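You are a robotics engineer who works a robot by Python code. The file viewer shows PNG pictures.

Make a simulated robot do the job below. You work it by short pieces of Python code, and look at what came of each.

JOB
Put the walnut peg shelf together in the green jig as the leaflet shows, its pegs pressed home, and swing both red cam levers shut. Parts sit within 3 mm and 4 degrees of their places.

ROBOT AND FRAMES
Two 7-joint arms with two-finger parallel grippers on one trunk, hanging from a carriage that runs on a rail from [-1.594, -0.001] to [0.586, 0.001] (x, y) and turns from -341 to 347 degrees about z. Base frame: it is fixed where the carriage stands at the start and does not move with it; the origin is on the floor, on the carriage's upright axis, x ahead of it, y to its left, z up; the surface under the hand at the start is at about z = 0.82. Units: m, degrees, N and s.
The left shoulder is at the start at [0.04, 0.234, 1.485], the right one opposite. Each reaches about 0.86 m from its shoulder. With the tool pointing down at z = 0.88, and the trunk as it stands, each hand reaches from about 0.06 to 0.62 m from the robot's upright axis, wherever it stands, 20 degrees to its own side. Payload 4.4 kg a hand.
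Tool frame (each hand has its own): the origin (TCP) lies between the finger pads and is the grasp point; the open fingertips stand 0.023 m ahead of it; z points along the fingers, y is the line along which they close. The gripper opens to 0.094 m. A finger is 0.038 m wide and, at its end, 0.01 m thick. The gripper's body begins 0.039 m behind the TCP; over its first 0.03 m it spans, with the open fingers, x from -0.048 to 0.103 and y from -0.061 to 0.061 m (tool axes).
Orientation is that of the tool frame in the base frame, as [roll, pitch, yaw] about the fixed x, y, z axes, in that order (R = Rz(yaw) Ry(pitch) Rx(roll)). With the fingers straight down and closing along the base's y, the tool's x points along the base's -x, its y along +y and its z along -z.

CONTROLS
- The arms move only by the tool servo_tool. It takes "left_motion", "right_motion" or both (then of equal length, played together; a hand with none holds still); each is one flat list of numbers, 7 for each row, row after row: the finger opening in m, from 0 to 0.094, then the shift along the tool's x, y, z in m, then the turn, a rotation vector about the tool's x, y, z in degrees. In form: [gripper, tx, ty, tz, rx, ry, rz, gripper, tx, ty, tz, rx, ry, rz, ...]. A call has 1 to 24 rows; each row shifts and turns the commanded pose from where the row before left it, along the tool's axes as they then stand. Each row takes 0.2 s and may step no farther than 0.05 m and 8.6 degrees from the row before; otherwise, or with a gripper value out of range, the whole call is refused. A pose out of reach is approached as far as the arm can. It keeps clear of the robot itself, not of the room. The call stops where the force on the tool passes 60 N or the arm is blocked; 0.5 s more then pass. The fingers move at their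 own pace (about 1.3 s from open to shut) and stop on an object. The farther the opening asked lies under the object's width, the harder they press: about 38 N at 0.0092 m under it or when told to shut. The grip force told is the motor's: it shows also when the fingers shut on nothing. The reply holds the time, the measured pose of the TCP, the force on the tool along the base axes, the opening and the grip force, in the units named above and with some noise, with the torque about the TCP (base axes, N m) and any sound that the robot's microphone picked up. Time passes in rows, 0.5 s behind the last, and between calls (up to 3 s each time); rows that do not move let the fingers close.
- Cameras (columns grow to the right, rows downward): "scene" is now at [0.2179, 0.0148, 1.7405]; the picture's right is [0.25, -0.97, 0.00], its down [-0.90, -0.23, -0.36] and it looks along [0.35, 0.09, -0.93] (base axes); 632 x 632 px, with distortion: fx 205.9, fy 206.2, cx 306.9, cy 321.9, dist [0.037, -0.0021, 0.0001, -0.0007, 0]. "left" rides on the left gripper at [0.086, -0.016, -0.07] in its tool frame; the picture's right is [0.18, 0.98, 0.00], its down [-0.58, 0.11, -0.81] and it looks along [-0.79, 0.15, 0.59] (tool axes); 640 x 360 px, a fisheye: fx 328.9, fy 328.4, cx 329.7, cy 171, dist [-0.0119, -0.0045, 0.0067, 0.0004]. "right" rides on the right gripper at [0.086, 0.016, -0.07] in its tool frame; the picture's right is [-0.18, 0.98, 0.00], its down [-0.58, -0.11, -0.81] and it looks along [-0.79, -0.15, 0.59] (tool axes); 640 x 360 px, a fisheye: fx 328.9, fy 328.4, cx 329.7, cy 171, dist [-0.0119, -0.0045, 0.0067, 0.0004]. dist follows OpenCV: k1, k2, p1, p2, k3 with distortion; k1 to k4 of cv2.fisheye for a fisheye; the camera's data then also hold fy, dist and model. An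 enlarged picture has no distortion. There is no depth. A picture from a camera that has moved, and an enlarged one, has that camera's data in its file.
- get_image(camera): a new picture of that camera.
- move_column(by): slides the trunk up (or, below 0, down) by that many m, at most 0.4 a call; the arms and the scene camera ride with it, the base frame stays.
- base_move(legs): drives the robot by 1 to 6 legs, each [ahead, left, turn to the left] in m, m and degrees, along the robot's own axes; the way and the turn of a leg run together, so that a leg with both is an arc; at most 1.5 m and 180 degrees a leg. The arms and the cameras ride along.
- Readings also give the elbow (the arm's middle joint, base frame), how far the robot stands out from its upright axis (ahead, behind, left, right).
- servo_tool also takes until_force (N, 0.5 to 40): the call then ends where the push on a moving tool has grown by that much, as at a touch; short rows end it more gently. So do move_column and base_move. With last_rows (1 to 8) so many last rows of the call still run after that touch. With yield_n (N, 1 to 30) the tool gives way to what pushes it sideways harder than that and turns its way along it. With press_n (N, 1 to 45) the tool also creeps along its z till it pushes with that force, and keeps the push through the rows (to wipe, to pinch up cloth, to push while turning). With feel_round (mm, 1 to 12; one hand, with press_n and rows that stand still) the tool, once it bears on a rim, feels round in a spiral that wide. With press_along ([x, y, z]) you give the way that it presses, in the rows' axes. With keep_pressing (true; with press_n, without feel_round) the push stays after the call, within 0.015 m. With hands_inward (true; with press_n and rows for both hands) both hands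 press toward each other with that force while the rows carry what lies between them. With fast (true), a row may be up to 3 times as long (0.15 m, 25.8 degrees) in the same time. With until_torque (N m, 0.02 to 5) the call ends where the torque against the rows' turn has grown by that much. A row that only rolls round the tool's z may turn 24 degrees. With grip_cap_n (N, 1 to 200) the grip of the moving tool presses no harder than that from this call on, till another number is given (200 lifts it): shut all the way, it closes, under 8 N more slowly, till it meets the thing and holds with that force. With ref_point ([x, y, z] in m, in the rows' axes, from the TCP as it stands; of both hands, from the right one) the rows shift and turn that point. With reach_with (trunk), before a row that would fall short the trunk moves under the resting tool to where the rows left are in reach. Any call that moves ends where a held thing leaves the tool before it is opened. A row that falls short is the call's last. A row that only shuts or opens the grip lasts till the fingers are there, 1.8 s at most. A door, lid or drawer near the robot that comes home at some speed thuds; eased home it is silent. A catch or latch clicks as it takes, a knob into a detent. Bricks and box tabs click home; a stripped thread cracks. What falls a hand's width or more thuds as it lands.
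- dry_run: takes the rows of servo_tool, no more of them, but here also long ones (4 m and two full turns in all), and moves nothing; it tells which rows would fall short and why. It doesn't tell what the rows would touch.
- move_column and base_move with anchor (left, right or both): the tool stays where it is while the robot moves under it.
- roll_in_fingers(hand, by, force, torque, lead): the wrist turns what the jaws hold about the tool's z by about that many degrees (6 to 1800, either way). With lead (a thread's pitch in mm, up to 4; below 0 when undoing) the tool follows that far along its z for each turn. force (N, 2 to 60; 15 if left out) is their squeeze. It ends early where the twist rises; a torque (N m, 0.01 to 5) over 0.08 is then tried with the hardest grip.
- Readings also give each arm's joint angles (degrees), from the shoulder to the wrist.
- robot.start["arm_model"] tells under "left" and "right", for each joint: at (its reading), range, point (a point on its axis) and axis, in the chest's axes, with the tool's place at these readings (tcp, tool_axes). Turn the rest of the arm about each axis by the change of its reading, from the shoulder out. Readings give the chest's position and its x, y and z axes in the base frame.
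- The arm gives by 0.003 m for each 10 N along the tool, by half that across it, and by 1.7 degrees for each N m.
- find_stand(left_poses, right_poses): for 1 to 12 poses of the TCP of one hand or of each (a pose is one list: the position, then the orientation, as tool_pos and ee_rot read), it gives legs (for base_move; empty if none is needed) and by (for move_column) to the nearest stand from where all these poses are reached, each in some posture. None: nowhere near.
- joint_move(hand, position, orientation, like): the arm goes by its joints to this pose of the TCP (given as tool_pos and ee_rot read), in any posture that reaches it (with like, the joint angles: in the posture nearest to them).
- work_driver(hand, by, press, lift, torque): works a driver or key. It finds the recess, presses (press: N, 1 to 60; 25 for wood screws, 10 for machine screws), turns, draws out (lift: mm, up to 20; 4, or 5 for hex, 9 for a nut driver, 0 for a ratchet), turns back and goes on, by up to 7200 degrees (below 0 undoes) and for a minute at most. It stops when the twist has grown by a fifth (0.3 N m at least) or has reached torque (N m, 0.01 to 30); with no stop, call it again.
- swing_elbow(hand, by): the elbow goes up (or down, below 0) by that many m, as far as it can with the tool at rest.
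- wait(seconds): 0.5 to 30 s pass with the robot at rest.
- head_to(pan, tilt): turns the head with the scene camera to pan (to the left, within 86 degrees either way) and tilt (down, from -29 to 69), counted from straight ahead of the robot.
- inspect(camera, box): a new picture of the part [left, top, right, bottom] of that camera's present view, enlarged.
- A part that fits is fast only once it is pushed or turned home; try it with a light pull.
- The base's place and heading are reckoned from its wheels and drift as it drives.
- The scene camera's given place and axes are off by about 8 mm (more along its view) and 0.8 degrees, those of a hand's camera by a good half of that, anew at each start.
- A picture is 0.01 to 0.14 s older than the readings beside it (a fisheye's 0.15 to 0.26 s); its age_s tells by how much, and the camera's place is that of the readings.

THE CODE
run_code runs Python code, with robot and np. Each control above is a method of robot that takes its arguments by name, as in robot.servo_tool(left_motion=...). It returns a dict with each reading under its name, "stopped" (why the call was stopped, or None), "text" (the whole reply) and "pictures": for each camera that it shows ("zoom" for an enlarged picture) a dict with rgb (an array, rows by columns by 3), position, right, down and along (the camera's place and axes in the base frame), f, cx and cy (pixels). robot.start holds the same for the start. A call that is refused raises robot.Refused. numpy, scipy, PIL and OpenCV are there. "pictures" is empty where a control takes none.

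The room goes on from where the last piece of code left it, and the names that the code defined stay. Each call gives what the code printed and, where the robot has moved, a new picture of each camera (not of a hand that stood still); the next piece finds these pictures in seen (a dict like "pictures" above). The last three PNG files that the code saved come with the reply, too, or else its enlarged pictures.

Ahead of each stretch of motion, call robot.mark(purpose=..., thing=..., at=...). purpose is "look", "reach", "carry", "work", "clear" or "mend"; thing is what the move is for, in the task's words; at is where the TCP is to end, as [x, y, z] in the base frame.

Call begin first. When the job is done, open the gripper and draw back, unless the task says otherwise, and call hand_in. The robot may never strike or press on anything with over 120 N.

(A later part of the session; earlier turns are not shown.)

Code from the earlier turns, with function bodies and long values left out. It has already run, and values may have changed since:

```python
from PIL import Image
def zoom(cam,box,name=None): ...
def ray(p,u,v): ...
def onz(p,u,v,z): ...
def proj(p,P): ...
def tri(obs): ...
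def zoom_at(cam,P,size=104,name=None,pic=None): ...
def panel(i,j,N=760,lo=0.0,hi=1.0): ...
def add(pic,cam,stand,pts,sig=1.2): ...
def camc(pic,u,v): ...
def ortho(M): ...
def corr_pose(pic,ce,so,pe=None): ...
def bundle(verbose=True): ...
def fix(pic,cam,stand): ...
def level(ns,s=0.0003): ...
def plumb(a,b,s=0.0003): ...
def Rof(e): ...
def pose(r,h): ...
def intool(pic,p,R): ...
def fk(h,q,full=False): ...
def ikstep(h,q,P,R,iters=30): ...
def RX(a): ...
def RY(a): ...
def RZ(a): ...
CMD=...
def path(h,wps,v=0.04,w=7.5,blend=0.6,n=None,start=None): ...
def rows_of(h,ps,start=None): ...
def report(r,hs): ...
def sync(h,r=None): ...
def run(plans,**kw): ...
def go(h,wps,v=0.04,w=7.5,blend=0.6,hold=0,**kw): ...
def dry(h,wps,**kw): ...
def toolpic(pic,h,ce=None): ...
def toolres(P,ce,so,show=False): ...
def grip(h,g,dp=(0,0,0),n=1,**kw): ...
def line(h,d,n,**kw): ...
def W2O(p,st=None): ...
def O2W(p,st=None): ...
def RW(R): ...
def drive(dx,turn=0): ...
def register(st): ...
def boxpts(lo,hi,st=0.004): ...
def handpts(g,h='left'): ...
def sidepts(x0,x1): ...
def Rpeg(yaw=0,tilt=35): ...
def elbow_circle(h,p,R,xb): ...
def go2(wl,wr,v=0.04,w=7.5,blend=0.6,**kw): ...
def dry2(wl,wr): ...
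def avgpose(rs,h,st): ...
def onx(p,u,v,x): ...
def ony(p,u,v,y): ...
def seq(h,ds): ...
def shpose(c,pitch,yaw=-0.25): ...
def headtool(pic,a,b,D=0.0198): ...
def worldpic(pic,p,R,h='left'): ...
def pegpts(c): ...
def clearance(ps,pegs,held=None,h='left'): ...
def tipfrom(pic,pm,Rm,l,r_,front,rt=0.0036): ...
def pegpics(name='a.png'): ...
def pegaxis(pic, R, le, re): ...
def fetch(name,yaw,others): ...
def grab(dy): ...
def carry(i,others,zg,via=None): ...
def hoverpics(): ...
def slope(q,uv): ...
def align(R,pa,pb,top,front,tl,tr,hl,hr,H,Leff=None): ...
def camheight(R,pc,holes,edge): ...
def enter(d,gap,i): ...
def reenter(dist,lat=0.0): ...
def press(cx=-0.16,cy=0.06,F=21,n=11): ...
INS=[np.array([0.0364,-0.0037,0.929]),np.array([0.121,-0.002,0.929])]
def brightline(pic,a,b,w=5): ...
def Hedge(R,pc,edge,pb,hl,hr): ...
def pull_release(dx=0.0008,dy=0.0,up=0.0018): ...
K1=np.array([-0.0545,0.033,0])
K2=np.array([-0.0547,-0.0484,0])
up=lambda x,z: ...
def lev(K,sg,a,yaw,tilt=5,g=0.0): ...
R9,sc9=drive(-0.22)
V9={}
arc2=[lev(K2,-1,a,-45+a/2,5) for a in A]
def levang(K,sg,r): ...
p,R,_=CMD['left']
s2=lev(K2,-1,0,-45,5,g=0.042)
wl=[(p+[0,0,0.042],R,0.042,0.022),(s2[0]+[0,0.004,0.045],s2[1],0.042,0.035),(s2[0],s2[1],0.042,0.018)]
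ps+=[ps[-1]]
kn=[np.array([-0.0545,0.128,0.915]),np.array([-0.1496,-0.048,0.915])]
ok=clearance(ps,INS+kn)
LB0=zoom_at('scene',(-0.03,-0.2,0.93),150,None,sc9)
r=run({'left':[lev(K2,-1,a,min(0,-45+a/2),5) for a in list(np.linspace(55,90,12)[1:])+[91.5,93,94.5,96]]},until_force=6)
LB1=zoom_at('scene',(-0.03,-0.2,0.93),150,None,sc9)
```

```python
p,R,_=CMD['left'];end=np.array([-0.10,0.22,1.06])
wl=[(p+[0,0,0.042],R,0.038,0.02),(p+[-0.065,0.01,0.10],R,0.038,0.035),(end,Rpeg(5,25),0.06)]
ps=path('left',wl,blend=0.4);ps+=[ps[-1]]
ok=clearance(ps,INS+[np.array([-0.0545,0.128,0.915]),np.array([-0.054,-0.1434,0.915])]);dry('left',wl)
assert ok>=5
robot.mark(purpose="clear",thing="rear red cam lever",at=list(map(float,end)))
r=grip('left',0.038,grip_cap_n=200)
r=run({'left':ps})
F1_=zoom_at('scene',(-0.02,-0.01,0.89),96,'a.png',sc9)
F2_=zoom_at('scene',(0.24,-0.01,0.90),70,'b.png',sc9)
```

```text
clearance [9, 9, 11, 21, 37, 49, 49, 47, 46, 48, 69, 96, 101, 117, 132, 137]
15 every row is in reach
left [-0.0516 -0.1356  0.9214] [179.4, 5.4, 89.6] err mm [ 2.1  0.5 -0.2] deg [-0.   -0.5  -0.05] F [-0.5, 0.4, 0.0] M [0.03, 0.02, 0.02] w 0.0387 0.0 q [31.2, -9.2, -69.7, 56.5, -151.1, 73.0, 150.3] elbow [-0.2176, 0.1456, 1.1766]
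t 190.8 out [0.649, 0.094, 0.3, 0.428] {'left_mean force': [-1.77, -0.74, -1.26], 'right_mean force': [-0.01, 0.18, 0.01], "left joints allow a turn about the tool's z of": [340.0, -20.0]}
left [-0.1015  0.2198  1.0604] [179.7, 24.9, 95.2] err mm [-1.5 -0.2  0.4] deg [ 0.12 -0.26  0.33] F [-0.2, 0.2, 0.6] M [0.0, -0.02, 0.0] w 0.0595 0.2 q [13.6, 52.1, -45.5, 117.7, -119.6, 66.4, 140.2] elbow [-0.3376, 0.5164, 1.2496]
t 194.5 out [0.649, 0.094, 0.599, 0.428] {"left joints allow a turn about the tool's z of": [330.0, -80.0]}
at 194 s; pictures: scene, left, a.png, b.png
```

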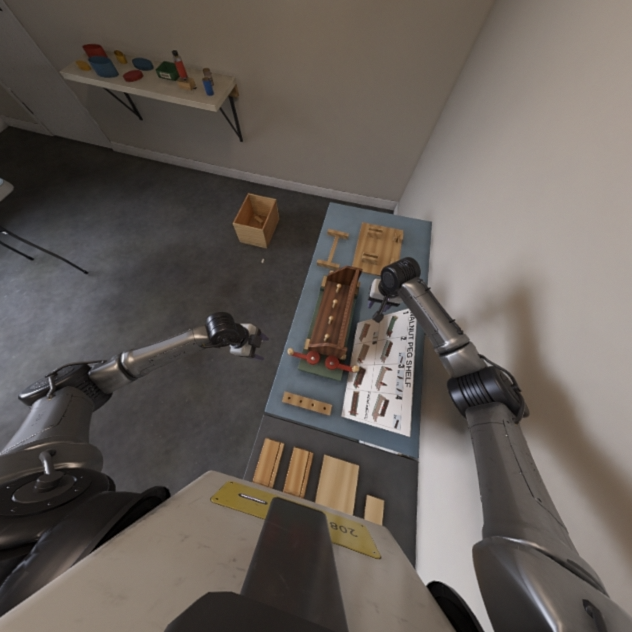

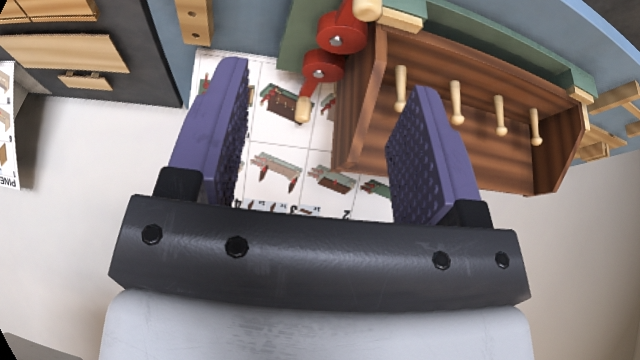

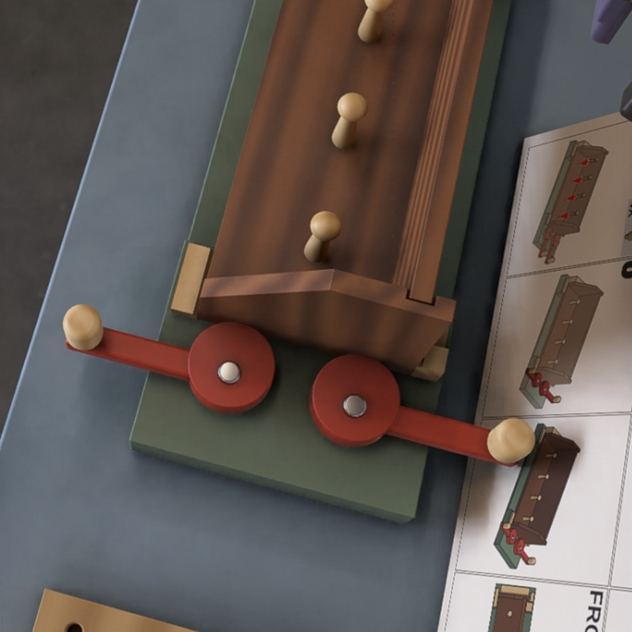

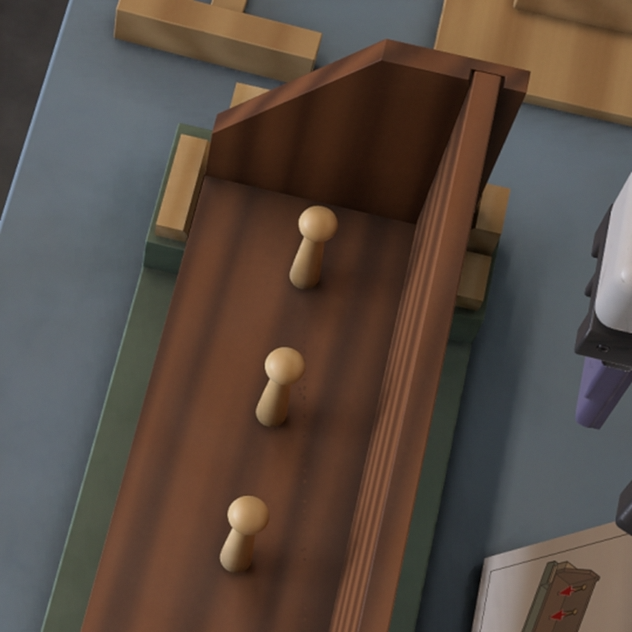

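```python
qa,qb=fix(F1_,'scene',9),fix(F2_,'scene',9)
for K,sg,uv,kv in ((K1,1,(81,324),(229,372)),(K2,-1,(514,440),(354.5,406))):
    d=onz(qa,*uv,0.92)-onz(qa,*kv,0.8857);print('lever',np.degrees(np.arctan2(sg*d[1],-d[0])))
for n,q,hd,bs in ((1,qa,(325.5,226),(316.5,251)),(2,qb,(248.5,514),(236,558)),(3,qb,(284.5,365.5),(272,413)),(4,qb,(318,223),(305,276))):
    h_,b_=onz(q,*hd,0.929),onz(q,*bs,0.879);print('peg',n,h_[:2],b_[:2],np.degrees((h_-b_)[:2]/0.05))
print('near side top',onz(qa,335,269,1.005),onz(qa,331,290,1.005),onz(qa,455,301,1.005),'far',onz(qb,387,39,1.005),onz(qb,383,59,1.005),onz(qb,530,72,1.005))
print('shelf ends',onz(qa,422,300,1.005),onz(qb,488,73,1.005))
Z1=zoom('left',[320,10,480,170],'a.png');Z2=zoom('left',[490,60,620,200],'b.png');Z3=zoom('right',[400,20,540,190],'c.png')
```

```text
lever 88.85733607881032
lever 88.5814276658053
peg 1 [ 0.0422 -0.0037] [ 0.0406 -0.0033] [ 1.7914 -0.511 ]
peg 2 [ 0.1265 -0.0028] [ 0.1237 -0.0033] [3.2198 0.5603]
peg 3 [ 0.2083 -0.0031] [ 0.2069 -0.004 ] [1.6231 1.0161]
peg 4 [ 0.292  -0.0028] [ 0.2904 -0.0041] [1.7504 1.4597]
near side top [-0.007  -0.0122  1.005 ] [-0.0194 -0.0127  1.005 ] [-0.0076 -0.0811  1.005 ] far [ 0.3519 -0.0122  1.005 ] [ 0.34   -0.0125  1.005 ] [ 0.3512 -0.0816  1.005 ]
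shelf ends [-0.0119 -0.0632  1.005 ] [ 0.3454 -0.0624  1.005 ]
at 194 s; pictures: a.png, b.png, c.png
```

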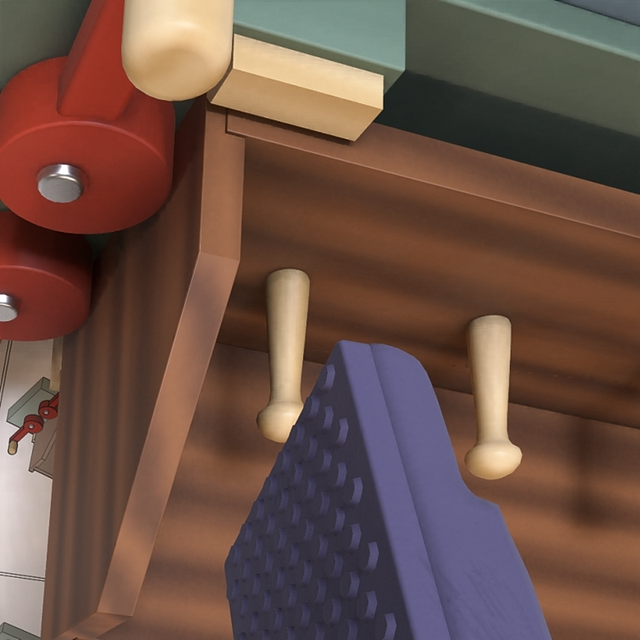

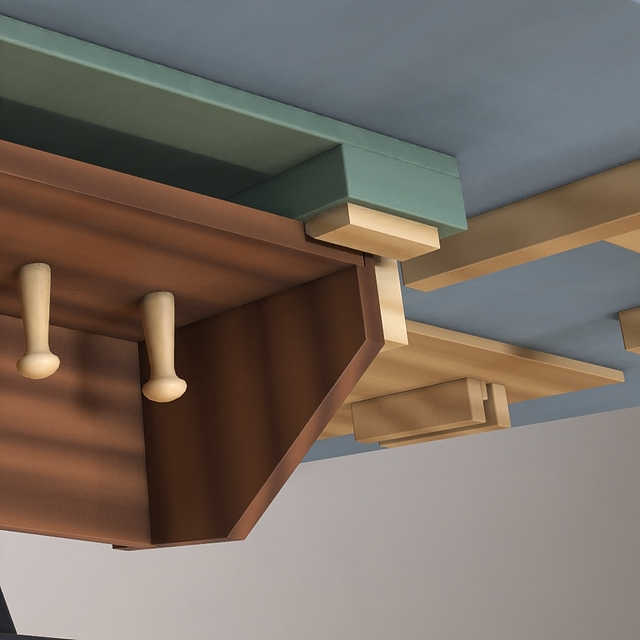

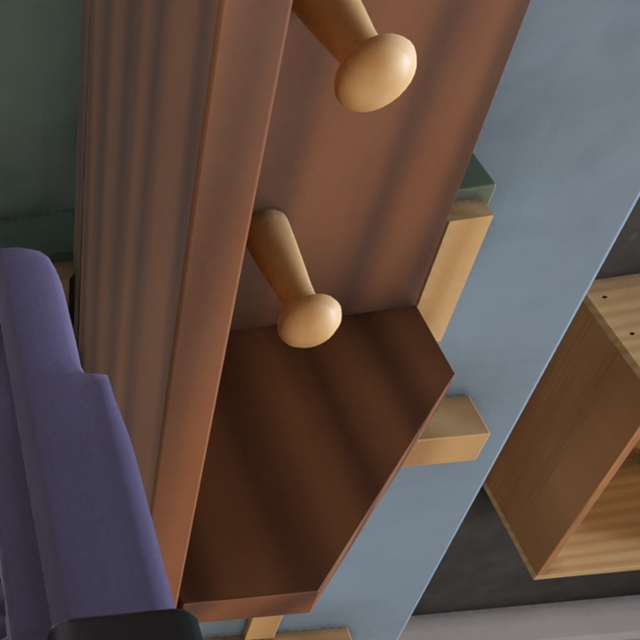

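```python
Rl_=pose(r,'left')[1]
print('peg1',pegaxis(Z1,Rl_,[(267,285),(272,390)],[(310,285),(302,390)]),'peg2',pegaxis(Z1,Rl_,[(468,332),(479,430)],[(512,332),(507,430)]))
print('peg3',pegaxis(Z2,Rl_,[(18,275),(26,345)],[(51,275),(48,345)]),'peg4',pegaxis(Z2,Rl_,[(141,303),(150,368)],[(175,303),(174,368)]))
print('side edge',pegaxis(Z1,Rl_,[(208,105),(199,252)],[(208,105),(199,252)]),'fence edge',pegaxis(Z2,Rl_,[(398,262),(408,344)],[(398,262),(408,344)]))
Y=zoom_at('scene',(-0.054,0.08,0.88),42,'a.png',sc9);Y2=zoom_at('scene',(-0.054,-0.095,0.88),42,'b.png',sc9)
for a,b in (((188,350),(103,327)),((400,405),(490,429))):
    d=onz(qa,*b,0.881)-onz(qa,*a,0.881);print(np.degrees(np.arctan2(abs(d[1]),-d[0])))
```

```text
peg1 0.9795855880424824 peg2 1.1203940642139847
peg3 -0.3812949479611017 peg4 -0.6640348984446087
side edge -0.4717528510382336 fence edge -0.8356792791544218
90.34396691713539
89.86250979418206
at 194 s; pictures: a.png, b.png
```

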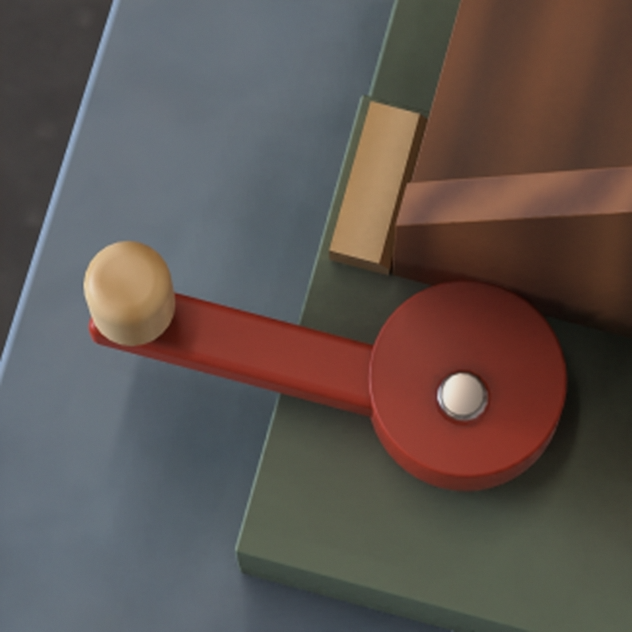

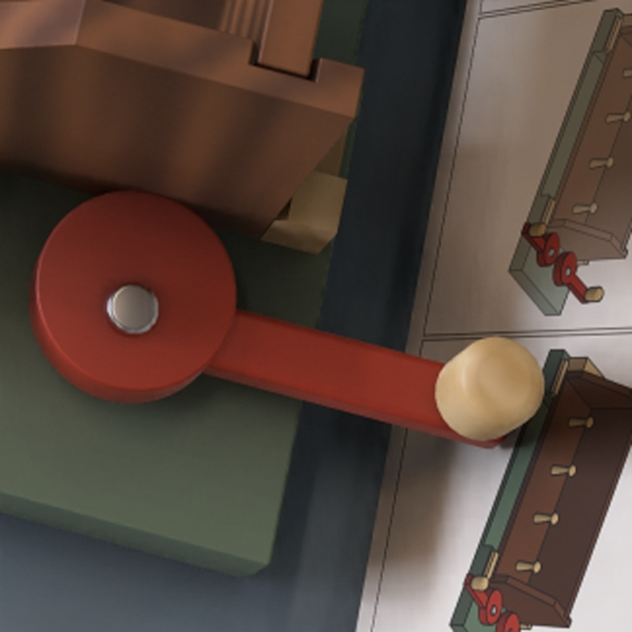

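Request:
hand_in()

```text
Handed in.
```

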